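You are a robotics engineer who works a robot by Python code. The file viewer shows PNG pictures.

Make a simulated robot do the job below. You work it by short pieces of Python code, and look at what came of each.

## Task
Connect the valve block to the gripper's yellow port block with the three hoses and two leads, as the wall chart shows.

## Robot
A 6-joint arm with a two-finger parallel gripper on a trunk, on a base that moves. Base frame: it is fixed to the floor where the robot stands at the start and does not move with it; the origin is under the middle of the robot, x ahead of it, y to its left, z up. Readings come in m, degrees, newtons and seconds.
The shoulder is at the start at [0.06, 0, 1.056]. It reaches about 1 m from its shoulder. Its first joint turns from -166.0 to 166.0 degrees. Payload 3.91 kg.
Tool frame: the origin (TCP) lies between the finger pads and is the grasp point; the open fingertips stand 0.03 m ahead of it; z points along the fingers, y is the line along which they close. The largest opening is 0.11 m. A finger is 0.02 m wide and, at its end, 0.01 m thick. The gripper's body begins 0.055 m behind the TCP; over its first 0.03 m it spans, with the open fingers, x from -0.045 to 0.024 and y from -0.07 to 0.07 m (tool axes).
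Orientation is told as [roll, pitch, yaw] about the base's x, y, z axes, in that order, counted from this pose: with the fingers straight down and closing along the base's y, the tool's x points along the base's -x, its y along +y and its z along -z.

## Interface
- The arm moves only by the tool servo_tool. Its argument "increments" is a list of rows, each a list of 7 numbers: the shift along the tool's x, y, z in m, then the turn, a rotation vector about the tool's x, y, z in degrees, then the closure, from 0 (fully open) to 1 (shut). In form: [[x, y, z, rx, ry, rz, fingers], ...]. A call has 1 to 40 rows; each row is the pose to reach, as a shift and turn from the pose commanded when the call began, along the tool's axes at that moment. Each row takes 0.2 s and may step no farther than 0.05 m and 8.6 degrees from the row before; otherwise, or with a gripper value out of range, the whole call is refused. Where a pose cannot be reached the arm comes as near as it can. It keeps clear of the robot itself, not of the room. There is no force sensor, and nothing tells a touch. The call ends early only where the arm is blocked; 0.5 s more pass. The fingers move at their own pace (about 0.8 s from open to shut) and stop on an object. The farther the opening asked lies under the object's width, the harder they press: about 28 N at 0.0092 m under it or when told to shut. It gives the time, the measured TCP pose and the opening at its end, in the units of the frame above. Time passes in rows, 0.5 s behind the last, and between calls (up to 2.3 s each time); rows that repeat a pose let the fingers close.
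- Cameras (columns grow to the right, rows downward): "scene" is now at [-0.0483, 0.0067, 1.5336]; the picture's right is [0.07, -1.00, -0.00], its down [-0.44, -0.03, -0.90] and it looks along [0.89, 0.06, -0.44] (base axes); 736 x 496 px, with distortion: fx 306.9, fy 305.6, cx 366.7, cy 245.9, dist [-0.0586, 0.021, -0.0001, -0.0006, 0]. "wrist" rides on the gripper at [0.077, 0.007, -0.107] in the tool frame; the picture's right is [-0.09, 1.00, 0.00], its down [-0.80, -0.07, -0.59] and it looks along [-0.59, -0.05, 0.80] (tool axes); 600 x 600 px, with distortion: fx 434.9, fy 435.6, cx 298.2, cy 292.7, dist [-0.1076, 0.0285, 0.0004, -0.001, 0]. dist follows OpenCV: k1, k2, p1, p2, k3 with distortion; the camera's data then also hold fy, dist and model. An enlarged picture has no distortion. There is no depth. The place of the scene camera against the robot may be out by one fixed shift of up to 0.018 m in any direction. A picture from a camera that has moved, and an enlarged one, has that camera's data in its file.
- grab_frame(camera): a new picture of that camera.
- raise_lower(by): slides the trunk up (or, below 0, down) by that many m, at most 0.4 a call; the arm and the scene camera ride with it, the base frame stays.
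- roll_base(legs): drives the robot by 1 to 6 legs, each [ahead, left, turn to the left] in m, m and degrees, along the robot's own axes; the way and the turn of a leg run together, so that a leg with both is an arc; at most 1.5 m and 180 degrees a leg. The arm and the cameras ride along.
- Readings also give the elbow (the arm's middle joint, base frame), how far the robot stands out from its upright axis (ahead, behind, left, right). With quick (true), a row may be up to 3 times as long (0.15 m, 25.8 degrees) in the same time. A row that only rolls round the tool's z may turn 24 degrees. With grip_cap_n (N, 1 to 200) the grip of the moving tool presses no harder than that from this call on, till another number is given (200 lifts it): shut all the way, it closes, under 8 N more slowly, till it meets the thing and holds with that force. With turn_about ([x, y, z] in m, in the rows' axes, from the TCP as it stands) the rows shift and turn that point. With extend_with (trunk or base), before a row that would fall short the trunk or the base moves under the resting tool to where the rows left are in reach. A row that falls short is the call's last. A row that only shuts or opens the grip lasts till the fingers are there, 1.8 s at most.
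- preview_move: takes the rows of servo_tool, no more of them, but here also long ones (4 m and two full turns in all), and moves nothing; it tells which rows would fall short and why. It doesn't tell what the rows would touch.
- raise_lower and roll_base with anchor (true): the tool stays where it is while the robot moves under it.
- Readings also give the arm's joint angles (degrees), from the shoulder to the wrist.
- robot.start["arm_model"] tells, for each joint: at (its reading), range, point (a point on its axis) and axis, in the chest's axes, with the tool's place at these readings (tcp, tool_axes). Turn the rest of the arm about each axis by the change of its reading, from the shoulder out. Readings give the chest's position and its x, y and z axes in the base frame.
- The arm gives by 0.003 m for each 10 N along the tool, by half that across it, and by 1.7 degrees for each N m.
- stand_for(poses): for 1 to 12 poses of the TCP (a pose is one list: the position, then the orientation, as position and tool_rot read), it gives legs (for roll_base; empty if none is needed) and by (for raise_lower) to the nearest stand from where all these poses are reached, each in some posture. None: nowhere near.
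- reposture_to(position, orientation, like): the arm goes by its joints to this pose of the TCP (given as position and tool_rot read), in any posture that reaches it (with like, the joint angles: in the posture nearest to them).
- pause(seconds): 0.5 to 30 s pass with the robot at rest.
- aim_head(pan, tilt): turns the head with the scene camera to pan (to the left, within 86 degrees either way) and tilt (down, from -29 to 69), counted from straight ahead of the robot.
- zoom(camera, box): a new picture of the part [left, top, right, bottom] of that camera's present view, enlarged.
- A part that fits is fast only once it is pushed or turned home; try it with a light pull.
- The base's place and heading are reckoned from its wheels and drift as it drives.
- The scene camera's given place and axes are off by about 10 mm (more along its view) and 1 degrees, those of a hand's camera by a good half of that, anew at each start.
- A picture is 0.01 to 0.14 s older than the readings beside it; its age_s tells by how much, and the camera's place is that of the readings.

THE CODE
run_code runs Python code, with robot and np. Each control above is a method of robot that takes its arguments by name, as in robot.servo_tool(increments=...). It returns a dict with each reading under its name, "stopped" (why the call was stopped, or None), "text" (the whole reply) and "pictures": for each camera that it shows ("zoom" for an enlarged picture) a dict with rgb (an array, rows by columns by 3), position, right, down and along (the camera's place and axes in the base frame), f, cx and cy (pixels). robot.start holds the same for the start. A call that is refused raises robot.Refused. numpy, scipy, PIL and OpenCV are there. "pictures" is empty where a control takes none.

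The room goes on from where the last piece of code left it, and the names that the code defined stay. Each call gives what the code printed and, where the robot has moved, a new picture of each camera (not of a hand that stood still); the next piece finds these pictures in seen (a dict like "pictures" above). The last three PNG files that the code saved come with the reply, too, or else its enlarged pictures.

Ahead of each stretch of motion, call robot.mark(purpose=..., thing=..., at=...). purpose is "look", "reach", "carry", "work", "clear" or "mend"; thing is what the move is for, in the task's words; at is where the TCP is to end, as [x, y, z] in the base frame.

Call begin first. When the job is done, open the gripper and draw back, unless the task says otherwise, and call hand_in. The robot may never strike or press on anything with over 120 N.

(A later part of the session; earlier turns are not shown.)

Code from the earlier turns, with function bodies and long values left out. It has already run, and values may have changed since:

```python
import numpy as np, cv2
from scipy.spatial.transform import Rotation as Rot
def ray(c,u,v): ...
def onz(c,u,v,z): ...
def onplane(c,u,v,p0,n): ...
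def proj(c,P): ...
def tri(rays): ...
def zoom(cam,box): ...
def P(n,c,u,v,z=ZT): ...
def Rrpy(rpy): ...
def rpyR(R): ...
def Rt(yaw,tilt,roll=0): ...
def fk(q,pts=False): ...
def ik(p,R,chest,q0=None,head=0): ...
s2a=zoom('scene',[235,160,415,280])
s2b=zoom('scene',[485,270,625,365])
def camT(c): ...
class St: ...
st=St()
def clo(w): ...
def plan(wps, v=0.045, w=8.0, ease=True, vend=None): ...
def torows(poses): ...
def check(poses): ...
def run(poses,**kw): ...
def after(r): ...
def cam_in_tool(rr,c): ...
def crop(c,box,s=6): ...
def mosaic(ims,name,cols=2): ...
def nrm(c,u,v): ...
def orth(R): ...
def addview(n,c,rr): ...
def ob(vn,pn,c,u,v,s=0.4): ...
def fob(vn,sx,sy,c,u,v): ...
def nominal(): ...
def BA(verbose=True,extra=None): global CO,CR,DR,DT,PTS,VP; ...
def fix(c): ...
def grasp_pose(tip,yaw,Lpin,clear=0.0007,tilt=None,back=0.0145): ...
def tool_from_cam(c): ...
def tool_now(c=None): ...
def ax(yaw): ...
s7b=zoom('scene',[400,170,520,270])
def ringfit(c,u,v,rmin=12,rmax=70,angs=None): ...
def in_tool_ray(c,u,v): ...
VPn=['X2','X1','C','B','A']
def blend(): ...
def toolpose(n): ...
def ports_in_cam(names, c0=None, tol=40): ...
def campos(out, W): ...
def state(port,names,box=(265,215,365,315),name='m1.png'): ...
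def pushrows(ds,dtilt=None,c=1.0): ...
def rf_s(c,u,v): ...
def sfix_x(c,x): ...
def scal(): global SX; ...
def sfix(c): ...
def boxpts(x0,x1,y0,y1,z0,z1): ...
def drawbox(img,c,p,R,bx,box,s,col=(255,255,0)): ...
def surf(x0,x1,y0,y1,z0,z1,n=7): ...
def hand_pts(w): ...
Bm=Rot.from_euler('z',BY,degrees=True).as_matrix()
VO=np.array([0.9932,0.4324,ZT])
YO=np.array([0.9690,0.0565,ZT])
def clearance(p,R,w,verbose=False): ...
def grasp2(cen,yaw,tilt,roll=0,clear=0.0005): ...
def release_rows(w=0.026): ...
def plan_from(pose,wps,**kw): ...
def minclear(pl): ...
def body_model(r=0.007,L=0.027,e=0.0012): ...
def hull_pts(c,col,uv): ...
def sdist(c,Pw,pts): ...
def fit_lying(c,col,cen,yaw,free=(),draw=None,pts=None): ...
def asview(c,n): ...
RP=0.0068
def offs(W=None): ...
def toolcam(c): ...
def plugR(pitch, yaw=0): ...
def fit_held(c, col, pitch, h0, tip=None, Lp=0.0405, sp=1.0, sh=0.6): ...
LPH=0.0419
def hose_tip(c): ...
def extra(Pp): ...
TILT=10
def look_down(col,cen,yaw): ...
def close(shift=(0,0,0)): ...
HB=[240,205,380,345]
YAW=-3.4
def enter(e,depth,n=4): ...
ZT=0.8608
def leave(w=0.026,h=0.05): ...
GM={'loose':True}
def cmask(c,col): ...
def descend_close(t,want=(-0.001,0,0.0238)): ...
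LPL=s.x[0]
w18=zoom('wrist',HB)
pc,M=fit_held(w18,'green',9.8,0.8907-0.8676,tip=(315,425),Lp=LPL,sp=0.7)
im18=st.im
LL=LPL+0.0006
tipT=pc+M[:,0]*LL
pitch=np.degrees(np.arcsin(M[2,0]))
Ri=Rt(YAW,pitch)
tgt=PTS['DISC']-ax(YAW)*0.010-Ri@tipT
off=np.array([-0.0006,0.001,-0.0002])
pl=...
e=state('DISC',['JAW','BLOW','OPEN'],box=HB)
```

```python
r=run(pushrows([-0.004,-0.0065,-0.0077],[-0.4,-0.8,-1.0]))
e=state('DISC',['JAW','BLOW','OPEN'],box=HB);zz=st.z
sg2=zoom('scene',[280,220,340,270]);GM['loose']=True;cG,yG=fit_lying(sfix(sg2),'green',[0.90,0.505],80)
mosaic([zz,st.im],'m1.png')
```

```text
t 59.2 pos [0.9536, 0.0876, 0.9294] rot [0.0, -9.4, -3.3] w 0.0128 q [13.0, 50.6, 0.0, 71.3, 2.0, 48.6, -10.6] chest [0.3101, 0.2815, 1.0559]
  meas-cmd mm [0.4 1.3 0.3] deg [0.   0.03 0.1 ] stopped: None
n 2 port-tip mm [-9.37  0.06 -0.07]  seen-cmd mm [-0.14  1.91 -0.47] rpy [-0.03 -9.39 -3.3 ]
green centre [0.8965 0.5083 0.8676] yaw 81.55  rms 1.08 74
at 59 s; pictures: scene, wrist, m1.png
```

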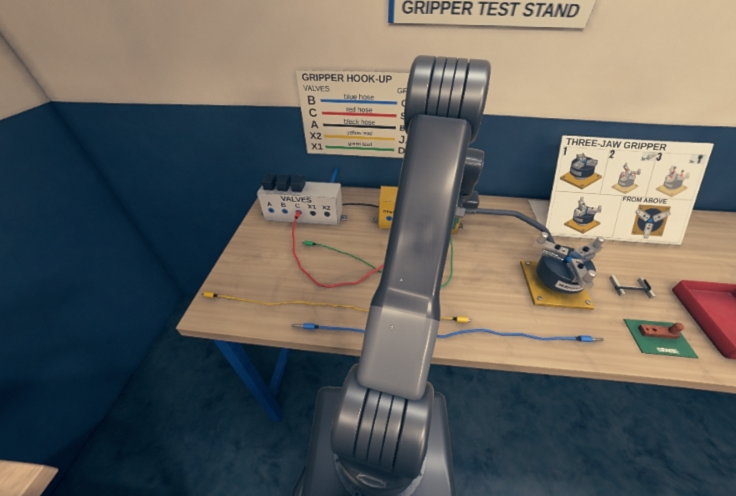

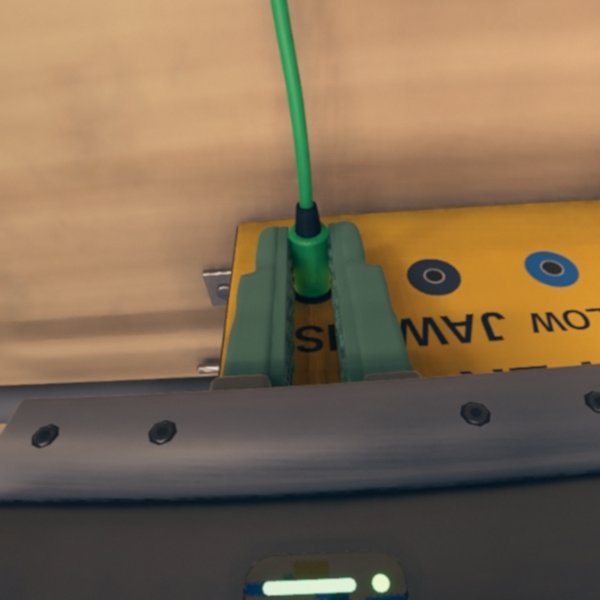

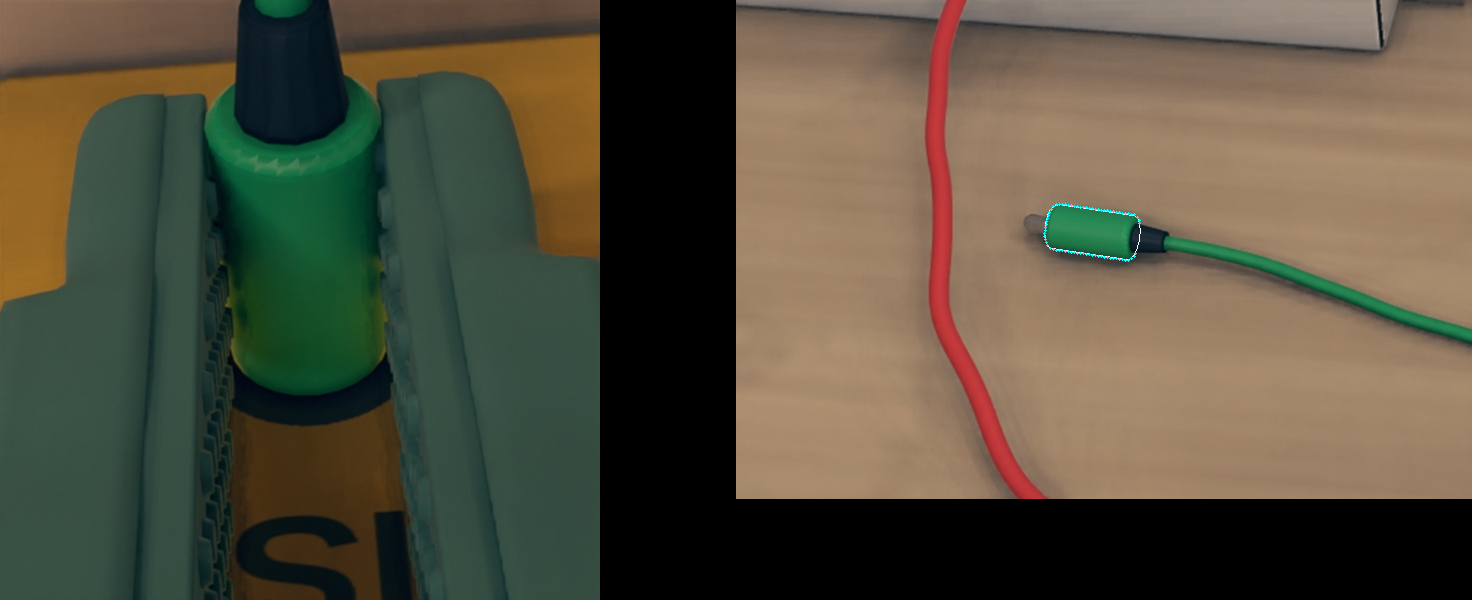

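```python
def go_next(done,thing,cen,yaw,via,off=(-0.0008,0.0015,0.0),w=0.032,h=0.005,tilt=None):
    tilt=TILT if tilt is None else tilt
    rel,up=leave()
    pg,Rg=grasp2(cen-ax(yaw)*0.001,yaw,tilt,0,0.0);stop=pg-np.array(off)+[0,0,h]
    robot.mark(purpose='clear',thing=done,at=up.tolist())
    r=run(rel+plan_from(rel[-1],[(up,st.R,clo(0.026))],ease=False,v=0.03))
    st.Wc=robot.grab_frame(camera='wrist')['pictures']['wrist']
    d=stop-np.array(via[-1][0] if via else up);d[2]=0;d=d/np.linalg.norm(d)
    pl=plan([(np.array(p),Rt(y,tilt),clo(w)) for p,y in via]+[(stop-d*0.012+[0,0,0.045],Rt(yaw-np.sign(yaw)*4,tilt),clo(w)),(stop,Rg,clo(w))]);minclear(pl);check(pl)
    robot.mark(purpose='reach',thing=thing,at=pg.tolist())
    return run(pl)
def look2(col,cen,yaw):
    W=robot.grab_frame(camera='wrist')['pictures']['wrist'];w=zoom('wrist',[245,180,380,315]);pm,Rm=tool_now(W)
    # put the camera at the height that both the reading and the camera data give
    dz=(st.mp[2]-pm[2])/2;wf=fix(w);wf['position']=wf['position']+[0,0,dz];pm=pm+[0,0,dz]
    fit_lying(wf,col,cen,yaw,free=('z',))
    c,y=fit_lying(wf,col,cen,yaw);t=Rm.T@(c-pm)
    print('tool',pm,'plug in tool',t,'yaw err',round(y-rpyR(Rm)[2],2));st.dyaw=y-rpyR(Rm)[2]
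    return t
r=go_next('green lead in DISC','green lead, left plug',cG+[0,0.003,0],yG,[([0.89,0.28,0.995],38)])
t=look2('green',cG,yG);mosaic([st.Wc,st.im],'m1.png')
```

```text
t 60.5 pos [0.9358, 0.0888, 0.9799] rot [0.1, -9.4, -3.3] w 0.0267 q [13.2, 44.7, 0.0, 73.0, 1.9, 52.9, -10.7] chest [0.3096, 0.2814, 1.0559]
  meas-cmd mm [-1.4  1.6  0.8] deg [0.1  0.03 0.12] stopped: None
min clearance (0.0256, 'fing', 'yellow') row 0 of 13
q min [-26.   36.   74.7   2.7  47.6 -62.5   0. ] max [ 12.2  50.8  85.3  11.2  52.6 -14.3   0. ]
every row is in reach
t 64.8 pos [0.8947, 0.5072, 0.8967] rot [0.1, -9.9, 81.7] w 0.0312 q [-26.3, 50.7, 0.0, 76.6, 11.2, 47.5, -62.4] chest [0.3089, 0.2825, 1.0565]
  meas-cmd mm [-1.9  2.7 -0.4] deg [-0.08  0.11  0.16] stopped: None
green centre [0.8994 0.5075 0.8711] yaw 81.27 {'r': 0.0068, 'L': 0.026} rms 1.77 240
green centre [0.8999 0.5109 0.8676] yaw 81.54  rms 3.19 240
tool [0.8973 0.5067 0.8964] plug in tool [ 0.0005 -0.002   0.0292] yaw err -0.13
at 65 s; pictures: scene, wrist, m1.png
```

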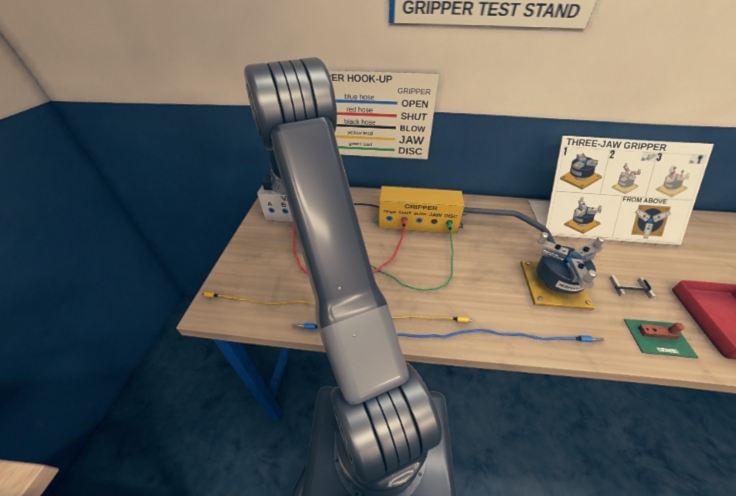

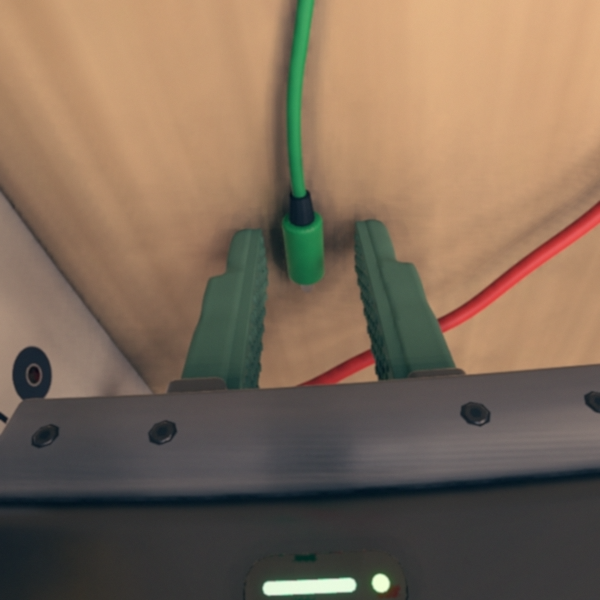

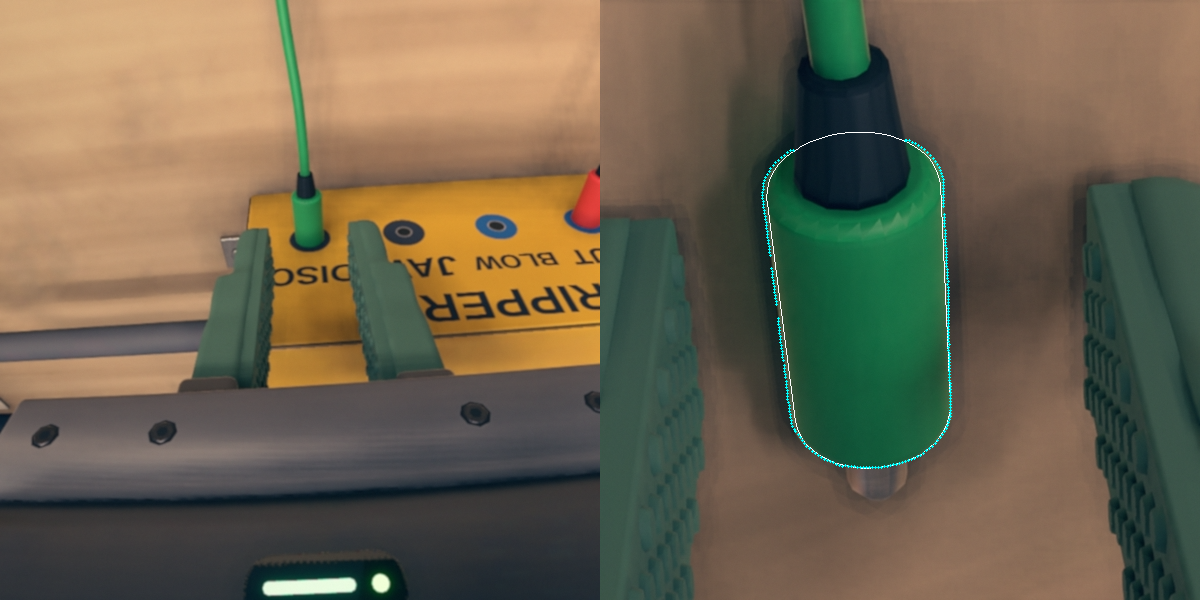

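```python
r=descend_close(t,want=(-0.001,0,0.0240))
w19=zoom('wrist',HB);mosaic([w19],'m1.png');pm,Rm=tool_now();print(pm);zg=(pm[2]+st.mp[2])/2
```

```text
shift mm [ 1.8411 -0.8845 -5.3429]
t 66.2 pos [0.897, 0.5052, 0.8922] rot [0.2, -9.8, 81.7] w 0.0125 q [-26.1, 51.3, 0.0, 76.2, 11.2, 47.3, -62.6] chest [0.3089, 0.2826, 1.0565]
  meas-cmd mm [-1.4  1.6  0.5] deg [-0.17  0.22  0.18] stopped: None
[0.8997 0.5062 0.8921]
at 66 s; pictures: scene, wrist, m1.png
```

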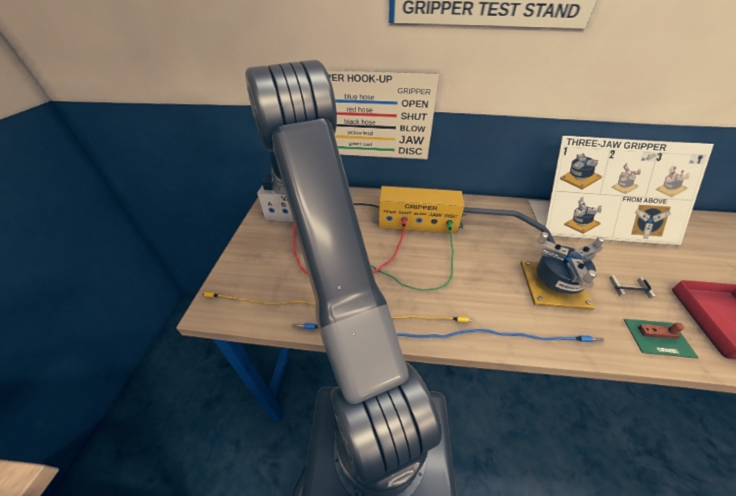

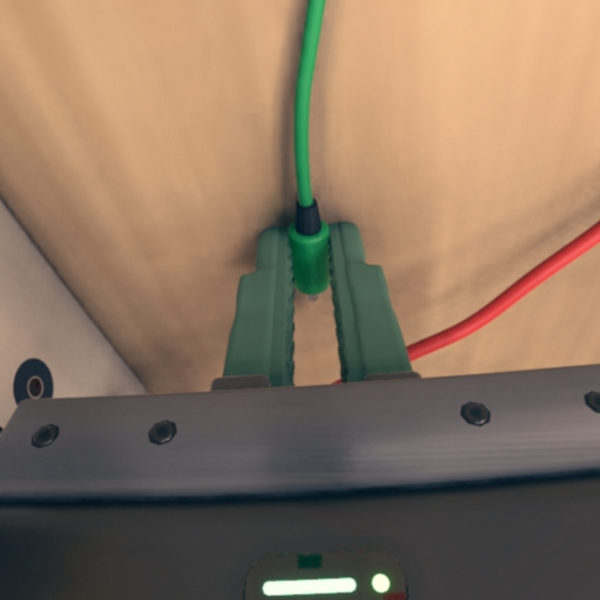

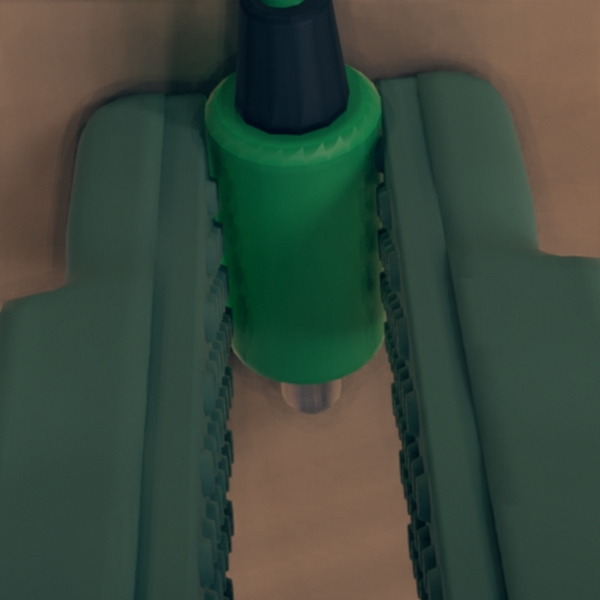

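```python
GM['loose']=False
def carry(col,w,tip,zg,port,thing,via,lead,names,v=0.035,sp=0.7,off=(-0.0012,0.0012,-0.0003),zax=None):
    global tipT,pc,M
    pc,M=fit_held(w,col,rpyR(st.mR)[1]*-1,zg-(ZT+RP if zax is None else zax),tip=tip,Lp=LPL if lead else LPH,sp=sp);im=st.im
    tipT=pc+M[:,0]*((LPL if lead else LPH)+0.0006);print('tipT',tipT)
    pitch=np.degrees(np.arcsin(M[2,0]));Ri=Rt(YAW,pitch)
    tgt=PTS[port]-ax(YAW)*0.010-Ri@tipT;t2=tgt-np.array(off)
    pl=plan([(np.array(p(t2) if callable(p) else p),Rt(y,pitch),1.0) for p,y in via]+[(t2,Ri,1.0)],v=v);minclear(pl);check(pl)
    O=VO if port in VPn else YO
    print('tip gap',[round(float(((O-(p+off+R@tipT))@Bm)[0])*1000) for p,R,c in pl][-6:])
    robot.mark(purpose='carry',thing=thing,at=(tgt+ax(YAW)*(0.019 if lead else 0.04)).tolist())
    r=run(pl)
    e=state(port,names,box=HB);print([o[0] for o in st.out])
    mosaic([im,st.z],'m1.png');return e
e=carry('green',w19,(313,414),zg,'X1','green lead to X1',[(st.p+[0.002,-0.004,0.028],68),(lambda t:t+[-0.025,-0.004,0.006],12)],True,['X2','X1','B','A'])
```

```text
held: centre [-0.0005  0.0001  0.0246] pitch 9.58 yaw -0.6 dh 0.42 tip res [ 0.1 -0.4]
tipT [-0.0221 -0.0002  0.0282]
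min clearance (0.0225, 'fing', 'valve') row 11 of 12
q min [-28.6  47.6  67.9  -6.5  46.  -58.    0. ] max [-25.7  53.2  77.5  10.5  50.9  35.9   0. ]
every row is in reach
tip gap [57, 49, 41, 31, 17, 12]
t 68.9 pos [0.958, 0.516, 0.9302] rot [-0.2, -9.9, -3.4] w 0.0125 q [-28.9, 52.9, 0.0, 68.2, -6.9, 50.8, 36.6] chest [0.3091, 0.2828, 1.0565]
  meas-cmd mm [-2.3  2.   0.4] deg [-0.22 -0.31 -0.03] stopped: None
n 3 port-tip mm [10.36 -1.11 -0.16]  seen-cmd mm [-1.74  2.35 -0.26] rpy [-0.23 -9.85 -3.41]
['X2', 'X1', 'B']
at 69 s; pictures: scene, wrist, m1.png
```

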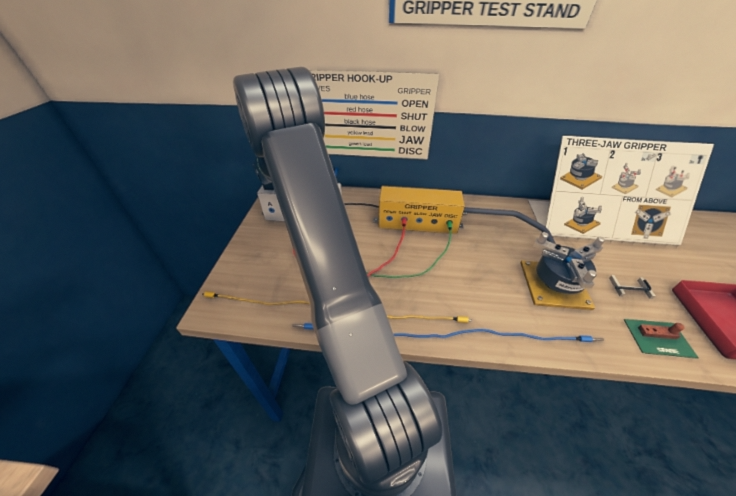

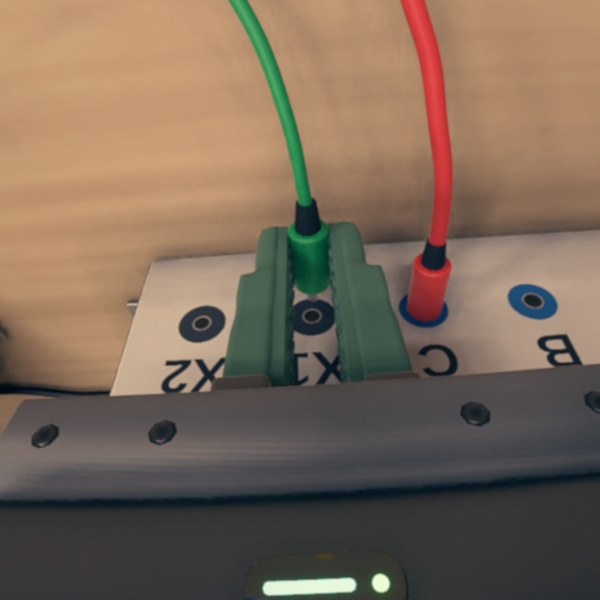

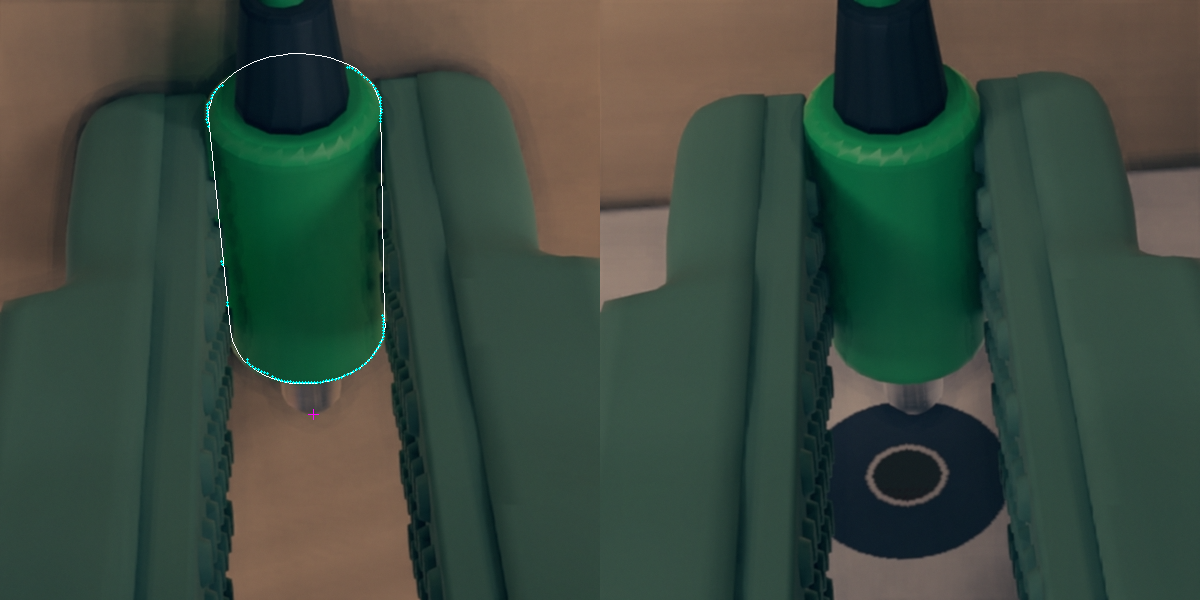

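```python
robot.mark(purpose='work',thing='green lead into X1',at=(st.p+ax(YAW)*0.019).tolist())
r=enter(e,2.5)
e=state('X1',['X2','B','A'],box=HB)
```

```text
t 70.1 pos [0.9705, 0.5133, 0.9285] rot [-0.3, -9.6, -3.2] w 0.0125 q [-28.2, 54.1, 0.0, 65.8, -6.6, 52.0, 35.4] chest [0.3087, 0.2827, 1.0565]
  meas-cmd mm [-2.6  1.2 -1.1] deg [-0.3  -0.    0.15] stopped: None
n 2 port-tip mm [-1.77  0.32  0.62]  seen-cmd mm [-2.41  1.98 -0.81] rpy [-0.24 -9.7  -3.28]
at 70 s; pictures: scene, wrist, m1.png
```

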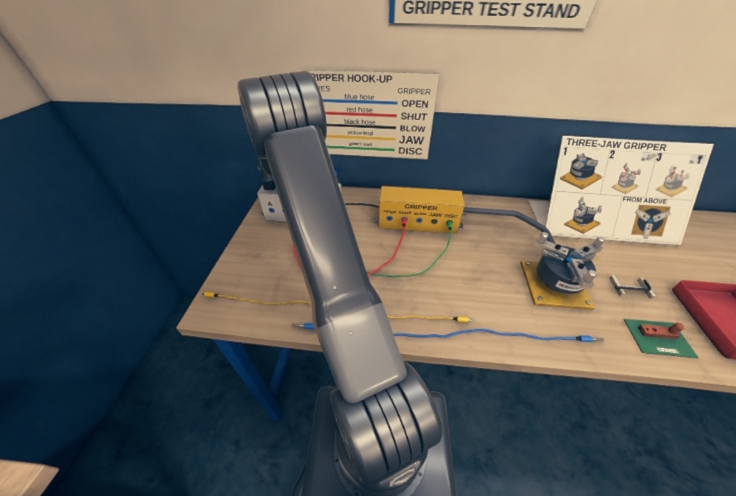

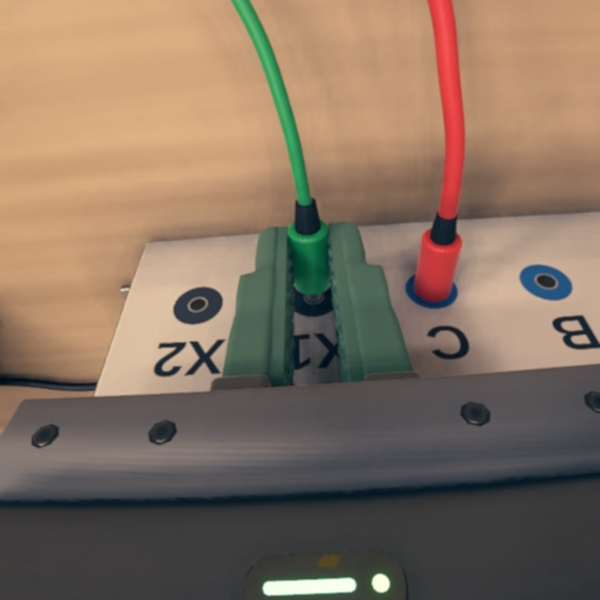

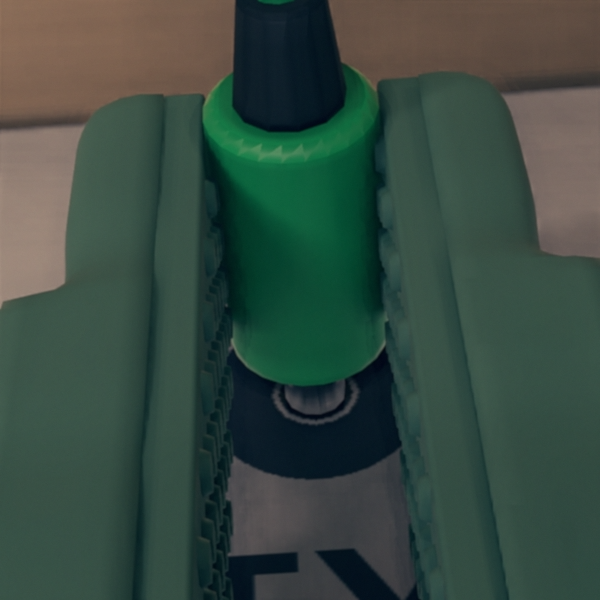

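```python
def home(e,Lpin,pre=5.5,dt=0.75,g=0.8):
    B=Rot.from_euler('z',YAW,degrees=True).as_matrix();tot=(Lpin+e[0]+pre)/1000
    fr_=[0.33,0.65,0.9,1.0] if Lpin<15 else [0.16,0.35,0.53,0.69,0.82,0.92,0.98,1.0]
    tl=[0.3,0.7,1,1] if Lpin<15 else [0,0,0.45,0.8,0.9,1,1,1]
    rows=pushrows([f*tot for f in fr_],[dt*a for a in tl]);c=B@np.array([0,e[1],e[2]])*g/1000
    return run([(p+c,R,k) for p,R,k in rows])
r=home(e,9.2,5.2)
e=state('X1',['X2','B','A'],box=HB)
```

```text
t 71.1 pos [0.9794, 0.5136, 0.9305] rot [-0.3, -9.4, -3.5] w 0.0124 q [-27.7, 55.2, 0.0, 63.4, -6.3, 53.7, 34.8] chest [0.3075, 0.2819, 1.0557]
  meas-cmd mm [-6.3  2.   0.4] deg [-0.24  0.95 -0.15] stopped: None
n 2 port-tip mm [-9.66  0.24  0.56]  seen-cmd mm [-7.01  1.92 -1.1 ] rpy [-0.34 -9.37 -3.42]
at 71 s; pictures: scene, wrist, m1.png
```

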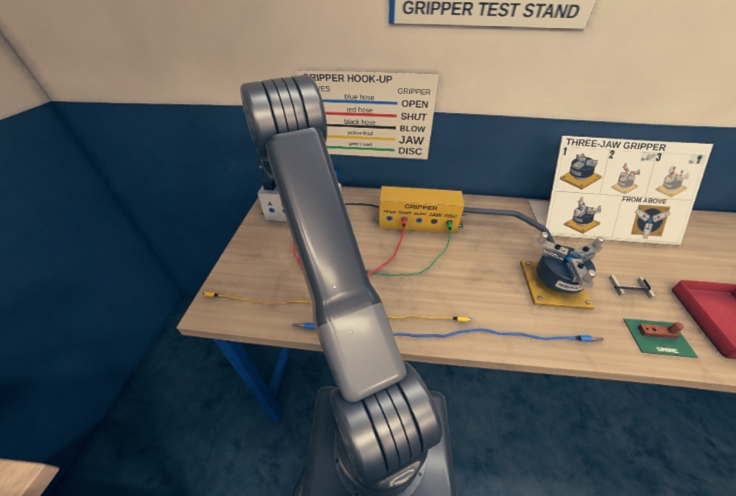

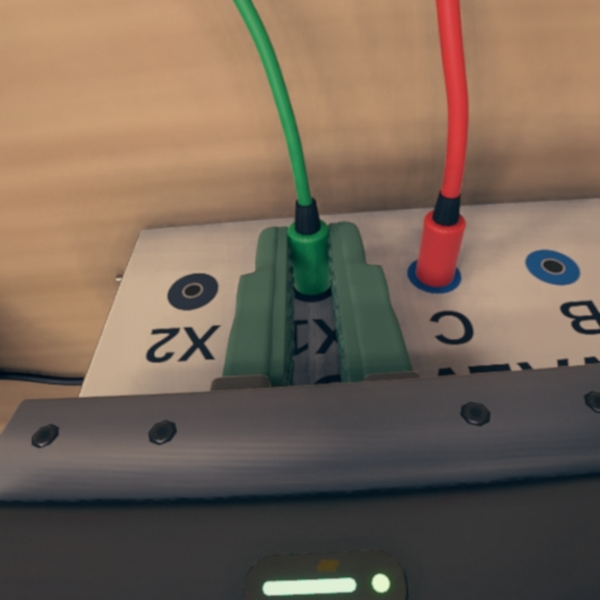

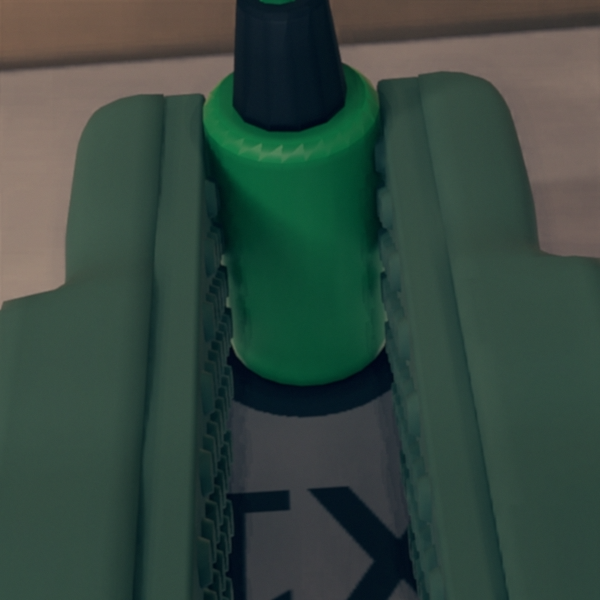

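```python
r=run(pushrows([-0.004,-0.0065,-0.0075],[-0.4,-0.8,-1.0]))
e=state('X1',['X2','B','A'],box=HB);zz=st.z
sy=zoom('scene',[180,270,240,320]);cY,yY=fit_lying(sfix(sy),'yellow',[0.68,0.73],85);i1=st.im
sy2=zoom('scene',[432,295,492,345]);cY2,yY2=fit_lying(sfix(sy2),'yellow',[0.653,0.09],-93)
mosaic([zz,i1,st.im],'m1.png')
```

```text
t 72.0 pos [0.9793, 0.5134, 0.9305] rot [0.2, -9.5, -3.5] w 0.0124 q [-27.7, 54.8, 0.0, 64.1, -6.0, 53.0, 34.7] chest [0.3098, 0.2834, 1.0562]
  meas-cmd mm [1.1 1.3 0.4] deg [ 0.19 -0.18 -0.07] stopped: None
n 2 port-tip mm [-9.72  0.29  0.62]  seen-cmd mm [ 0.52  1.62 -1.2 ] rpy [ 0.2  -9.45 -3.46]
yellow centre [0.6898 0.7295 0.8676] yaw 86.13  rms 1.68 82
yellow centre [0.6523 0.0909 0.8676] yaw -93.49  rms 2.36 88
at 72 s; pictures: scene, wrist, m1.png
```

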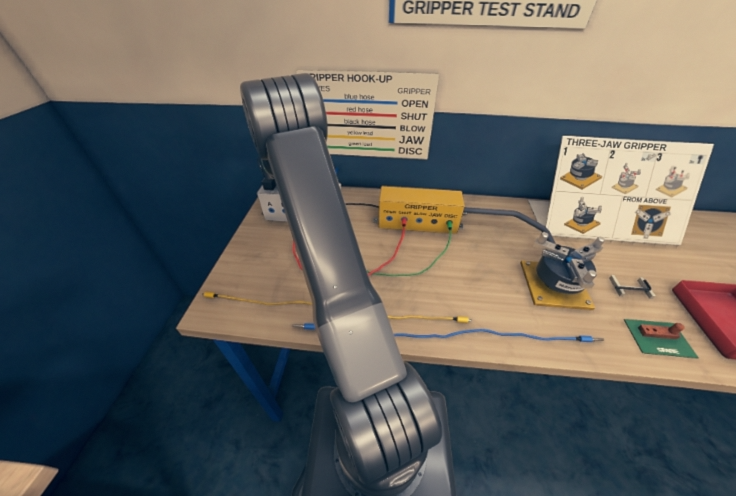

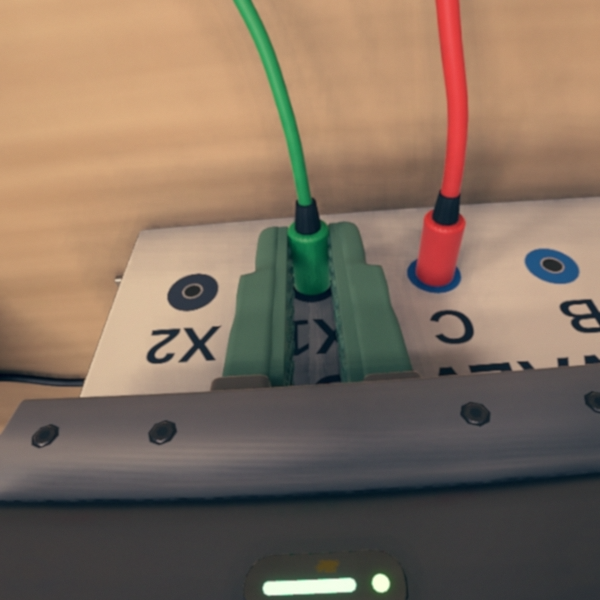

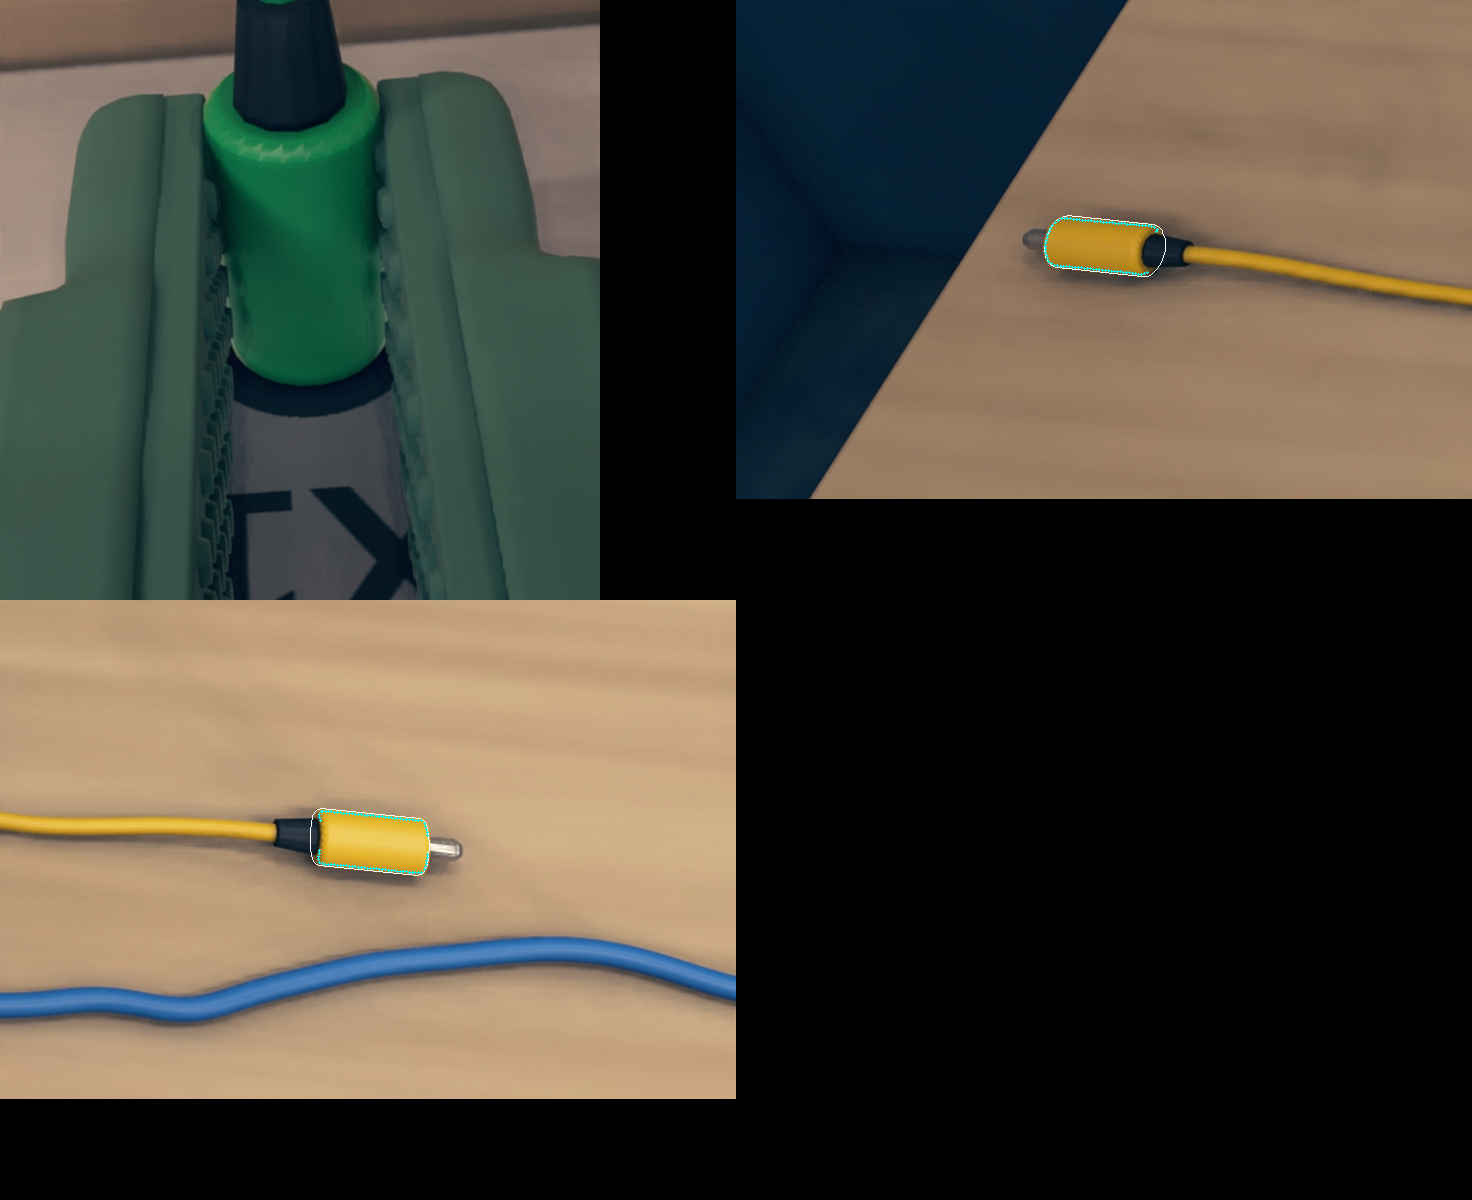

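```python
kn=[(s2b,(617,358),PTS['bt']),(s2b,(470,351),PTS['bb']),(s2b,(177,173),PTS['rt']),(s2b,(279,142),PTS['b1']),
    (s2a,(628,244),PTS['OPEN']),(s2a,(689,248),PTS['SHUT']),(s7b,(970-736,258),PTS['JAW']),(s7b,(1045-736,263),PTS['DISC'])]
kn+=[(s2a,uv,PTS[n]) for n,uv in dict(A=(150,211),B=(206,214),C=(264,218),X1=(321,222),X2=(379,227)).items()]
scal()
cY,yY=fit_lying(sfix(sy),'yellow',[0.68,0.73],85)
r=go_next('green lead in X1','yellow lead, left plug',cY,yY,[([0.83,0.62,0.99],40)],w=0.036)
t=look2('yellow',cY,yY);mosaic([st.Wc,st.im],'m1.png')
```

```text
[-5.0324  2.9262 -9.8408] [ 0.1434 -0.3967  0.0999] [ 0.7  0.2 -1.2 -0.5 -0.8 -0.3  0.6  0.1  1.2 -0.2  0.6 -0.   0.7  0.2  0.5  0.4  0.3 -0.3  0.3  0.3 -0.7  0.3 -0.8  0.3 -1.2 -0.3 -0.4  0.2 -0.8  0.1 -0.4
  0.1]
yellow centre [0.6879 0.7315 0.8676] yaw 86.31  rms 1.61 82
t 73.2 pos [0.9617, 0.515, 0.9788] rot [0.2, -9.5, -3.5] w 0.0257 q [-28.5, 49.4, 0.0, 65.5, -5.8, 57.0, 35.0] chest [0.3098, 0.283, 1.0551]
  meas-cmd mm [-0.5  2.  -1.3] deg [ 0.19 -0.18 -0.07] stopped: None
min clearance (0.0327, 'fing', 'valve') row 0 of 13
q min [-58.9  39.6  67.4  -5.3  39.2 -32.4   0. ] max [-29.6  48.1  84.9   7.3  56.4  31.6   0. ]
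every row is in reach
t 76.1 pos [0.6856, 0.7278, 0.8954] rot [-0.2, -10.1, 86.1] w 0.0357 q [-59.4, 47.6, 0.0, 84.6, 7.0, 38.9, -31.6] chest [0.3076, 0.2824, 1.055]
  meas-cmd mm [-2.7  3.1 -1.7] deg [ 0.09 -0.2  -0.25] stopped: None
yellow centre [0.6907 0.7356 0.8664] yaw 86.63 {'r': 0.0068, 'L': 0.026} rms 1.63 115
yellow centre [0.6906 0.7344 0.8676] yaw 86.46  rms 2.21 115
tool [0.6866 0.7284 0.8953] plug in tool [-0.0013 -0.0035  0.0284] yaw err 0.26
at 76 s; pictures: scene, wrist, m1.png
```

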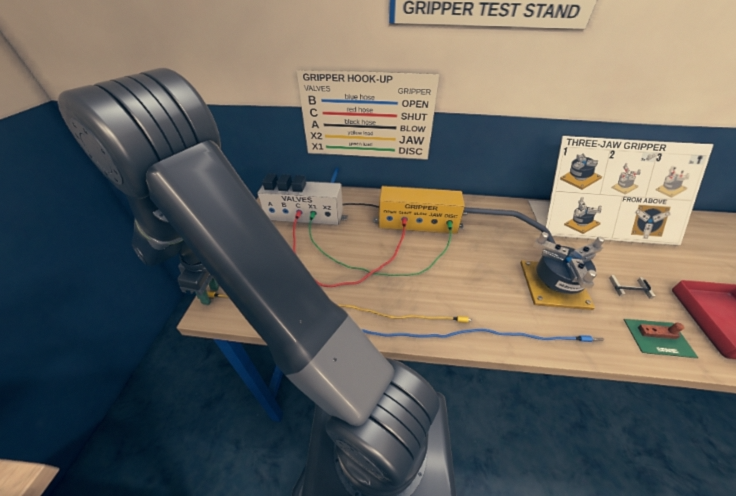

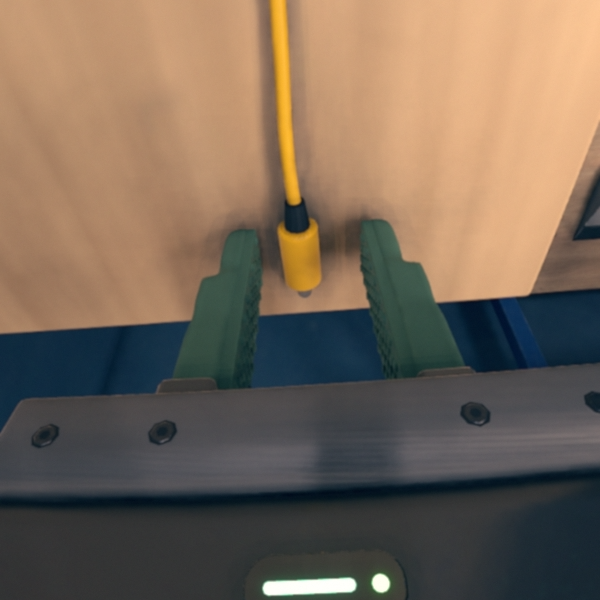

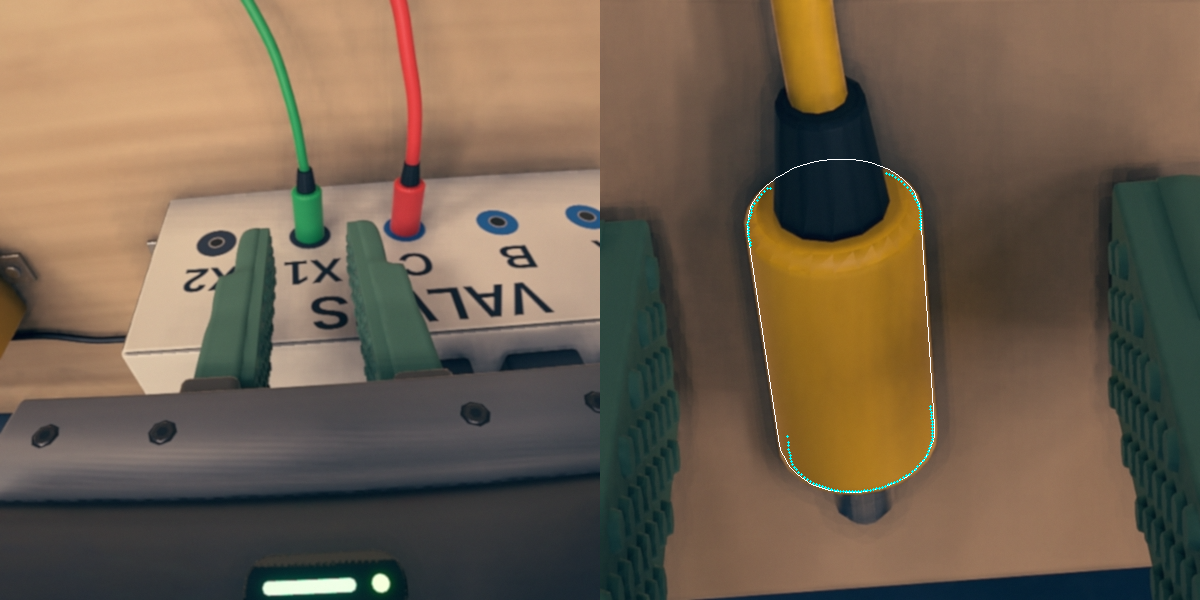

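```python
r=descend_close(t+[0,-0.0002,0],want=(-0.001,0,0.0240))
w20=zoom('wrist',HB);mosaic([w20],'m1.png');pm,Rm=tool_now();print(pm);zg=(pm[2]+st.mp[2])/2
```

```text
shift mm [ 3.7995  0.8665 -4.2847]
t 77.7 pos [0.6902, 0.7271, 0.8905] rot [-0.1, -10.0, 86.1] w 0.0127 q [-58.9, 48.3, 0.0, 84.0, 7.1, 39.0, -32.1] chest [0.3076, 0.2824, 1.055]
  meas-cmd mm [-1.9  1.5 -2.3] deg [-0.01 -0.1  -0.23] stopped: None
[0.6924 0.7289 0.8916]
at 78 s; pictures: scene, wrist, m1.png
```

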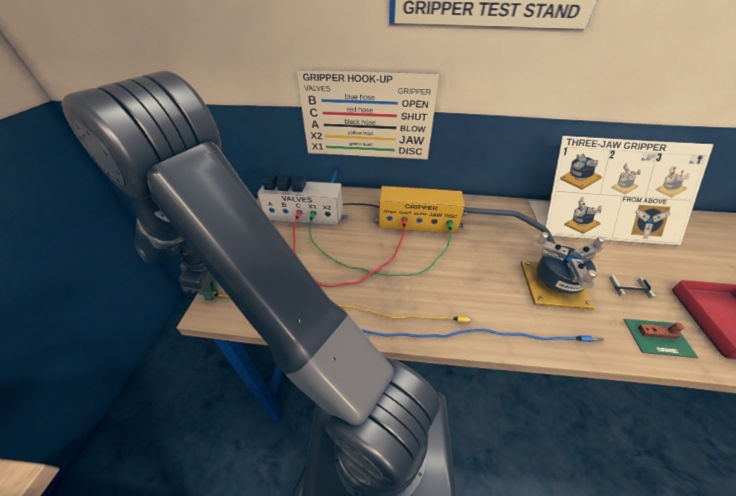

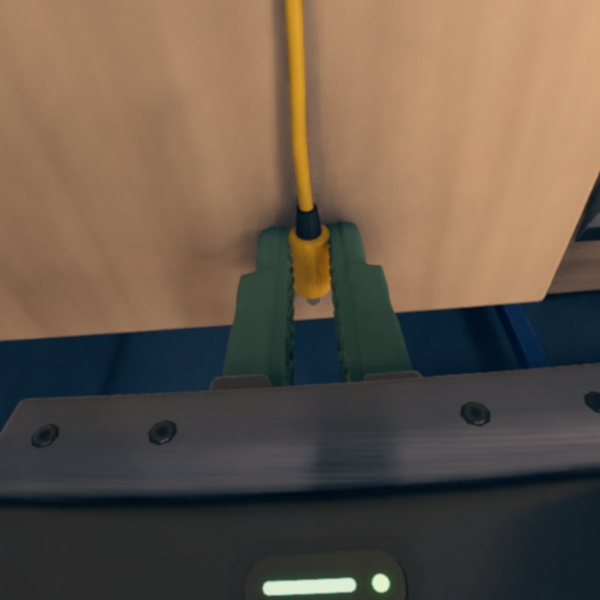

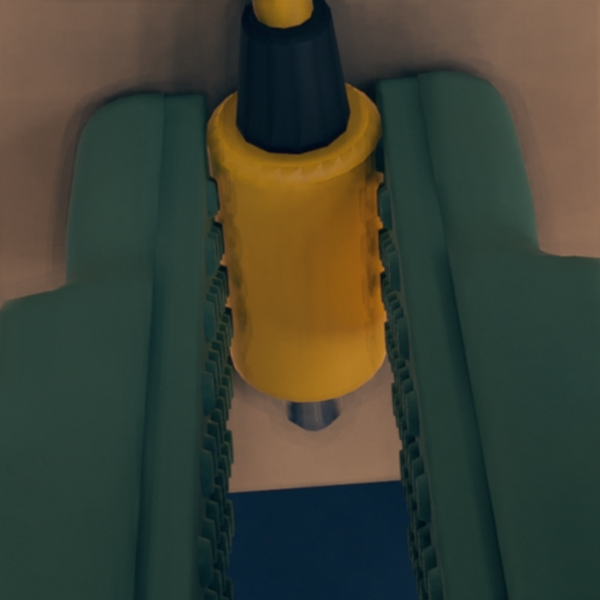

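```python
e=carry('yellow',w20,(315,431),zg,'X2','yellow lead to X2',[(st.p+[0.008,-0.008,0.05],76),([0.82,0.58,0.995],22),(lambda t:t+[-0.035,0.008,0.02],0)],True,['X2','B','A'],v=0.042,off=(-0.0017,0.002,-0.0003))
```

```text
held: centre [-0.0023  0.      0.0243] pitch 9.89 yaw -0.29 dh -0.05 tip res [ 0.2 -1. ]
tipT [-0.0239 -0.0001  0.028 ]
min clearance (0.0238, 'fing', 'valve') row 13 of 14
q min [-58.3  37.   72.2  -6.2  41.3 -28.1   0. ] max [-24.6  51.1  85.8   6.2  48.6  32.1   0. ]
every row is in reach
tip gap [146, 119, 91, 60, 25, 12]
t 80.9 pos [0.9562, 0.4682, 0.928] rot [0.0, -9.8, -3.5] w 0.0127 q [-24.9, 50.9, 0.0, 72.6, -6.4, 47.9, 32.6] chest [0.3099, 0.2825, 1.0553]
  meas-cmd mm [-0.   0.7 -1.1] deg [ 0.01  0.09 -0.1 ] stopped: None
n 1 port-tip mm [9.1  0.65 1.15]  seen-cmd mm [-0.88  1.32 -1.42] rpy [-0.05 -9.81 -3.5 ]
['X2']
at 81 s; pictures: scene, wrist, m1.png
```

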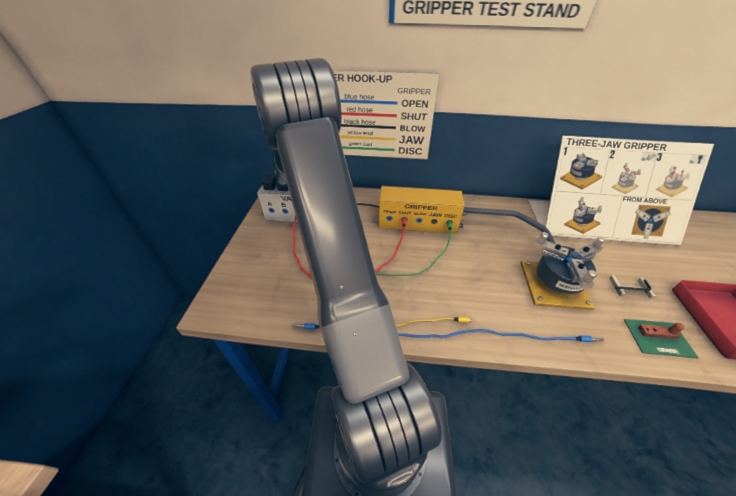

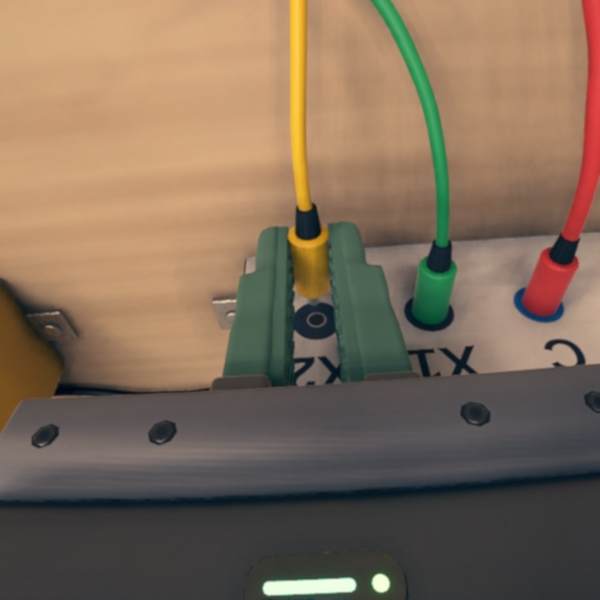

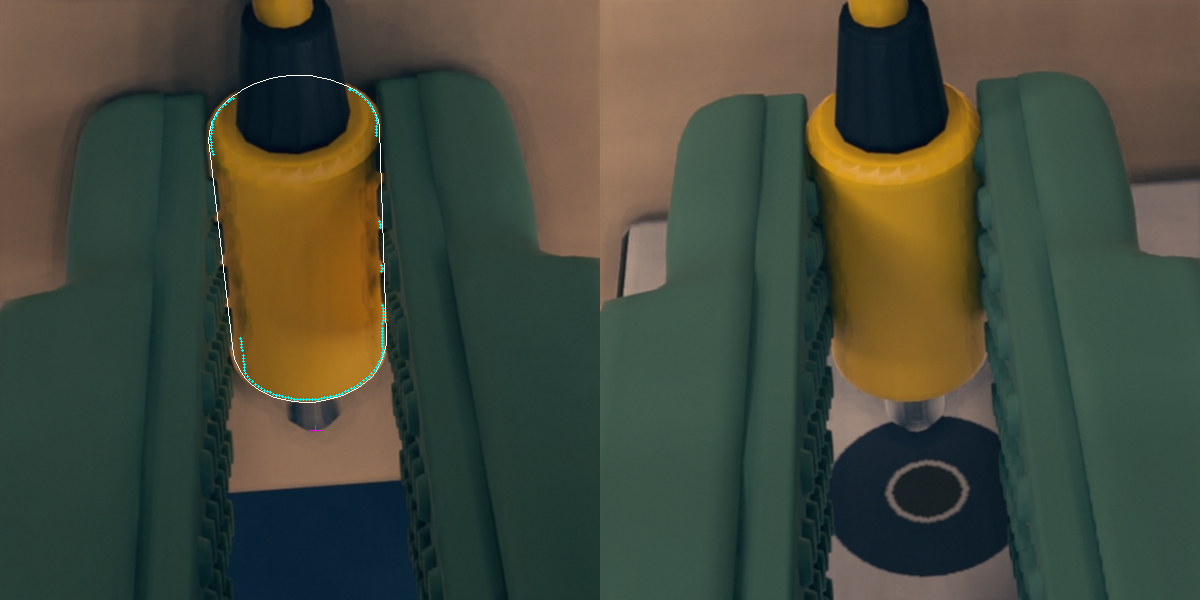

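```python
robot.mark(purpose='work',thing='yellow lead into X2',at=(st.p+ax(YAW)*0.018).tolist())
r=enter(e,2.5)
def ring_here(port,uv,angs=np.arange(0,181,4)):
    z=zoom('wrist',[265,255,365,355]);m,ee=ringfit(z,*uv,rmax=80,angs=angs);return z,m,ee
z=zoom('wrist',HB);mosaic([z],'m1.png');pm,Rm=tool_now()
B=Rot.from_euler('z',YAW,degrees=True).as_matrix();pa=(pm+st.mp)/2;print(B.T@(PTS['X2']-pa-Rm@tipT)*1000)
```

```text
t 81.8 pos [0.9656, 0.4683, 0.9299] rot [-0.2, -9.6, -3.5] w 0.0127 q [-24.6, 51.9, 0.0, 70.2, -6.2, 49.5, 31.9] chest [0.3096, 0.2823, 1.0553]
  meas-cmd mm [-2.3  0.8 -0.4] deg [-0.18  0.3  -0.13] stopped: None
[-1.7068  1.2644 -0.5221]
at 82 s; pictures: scene, wrist, m1.png
```

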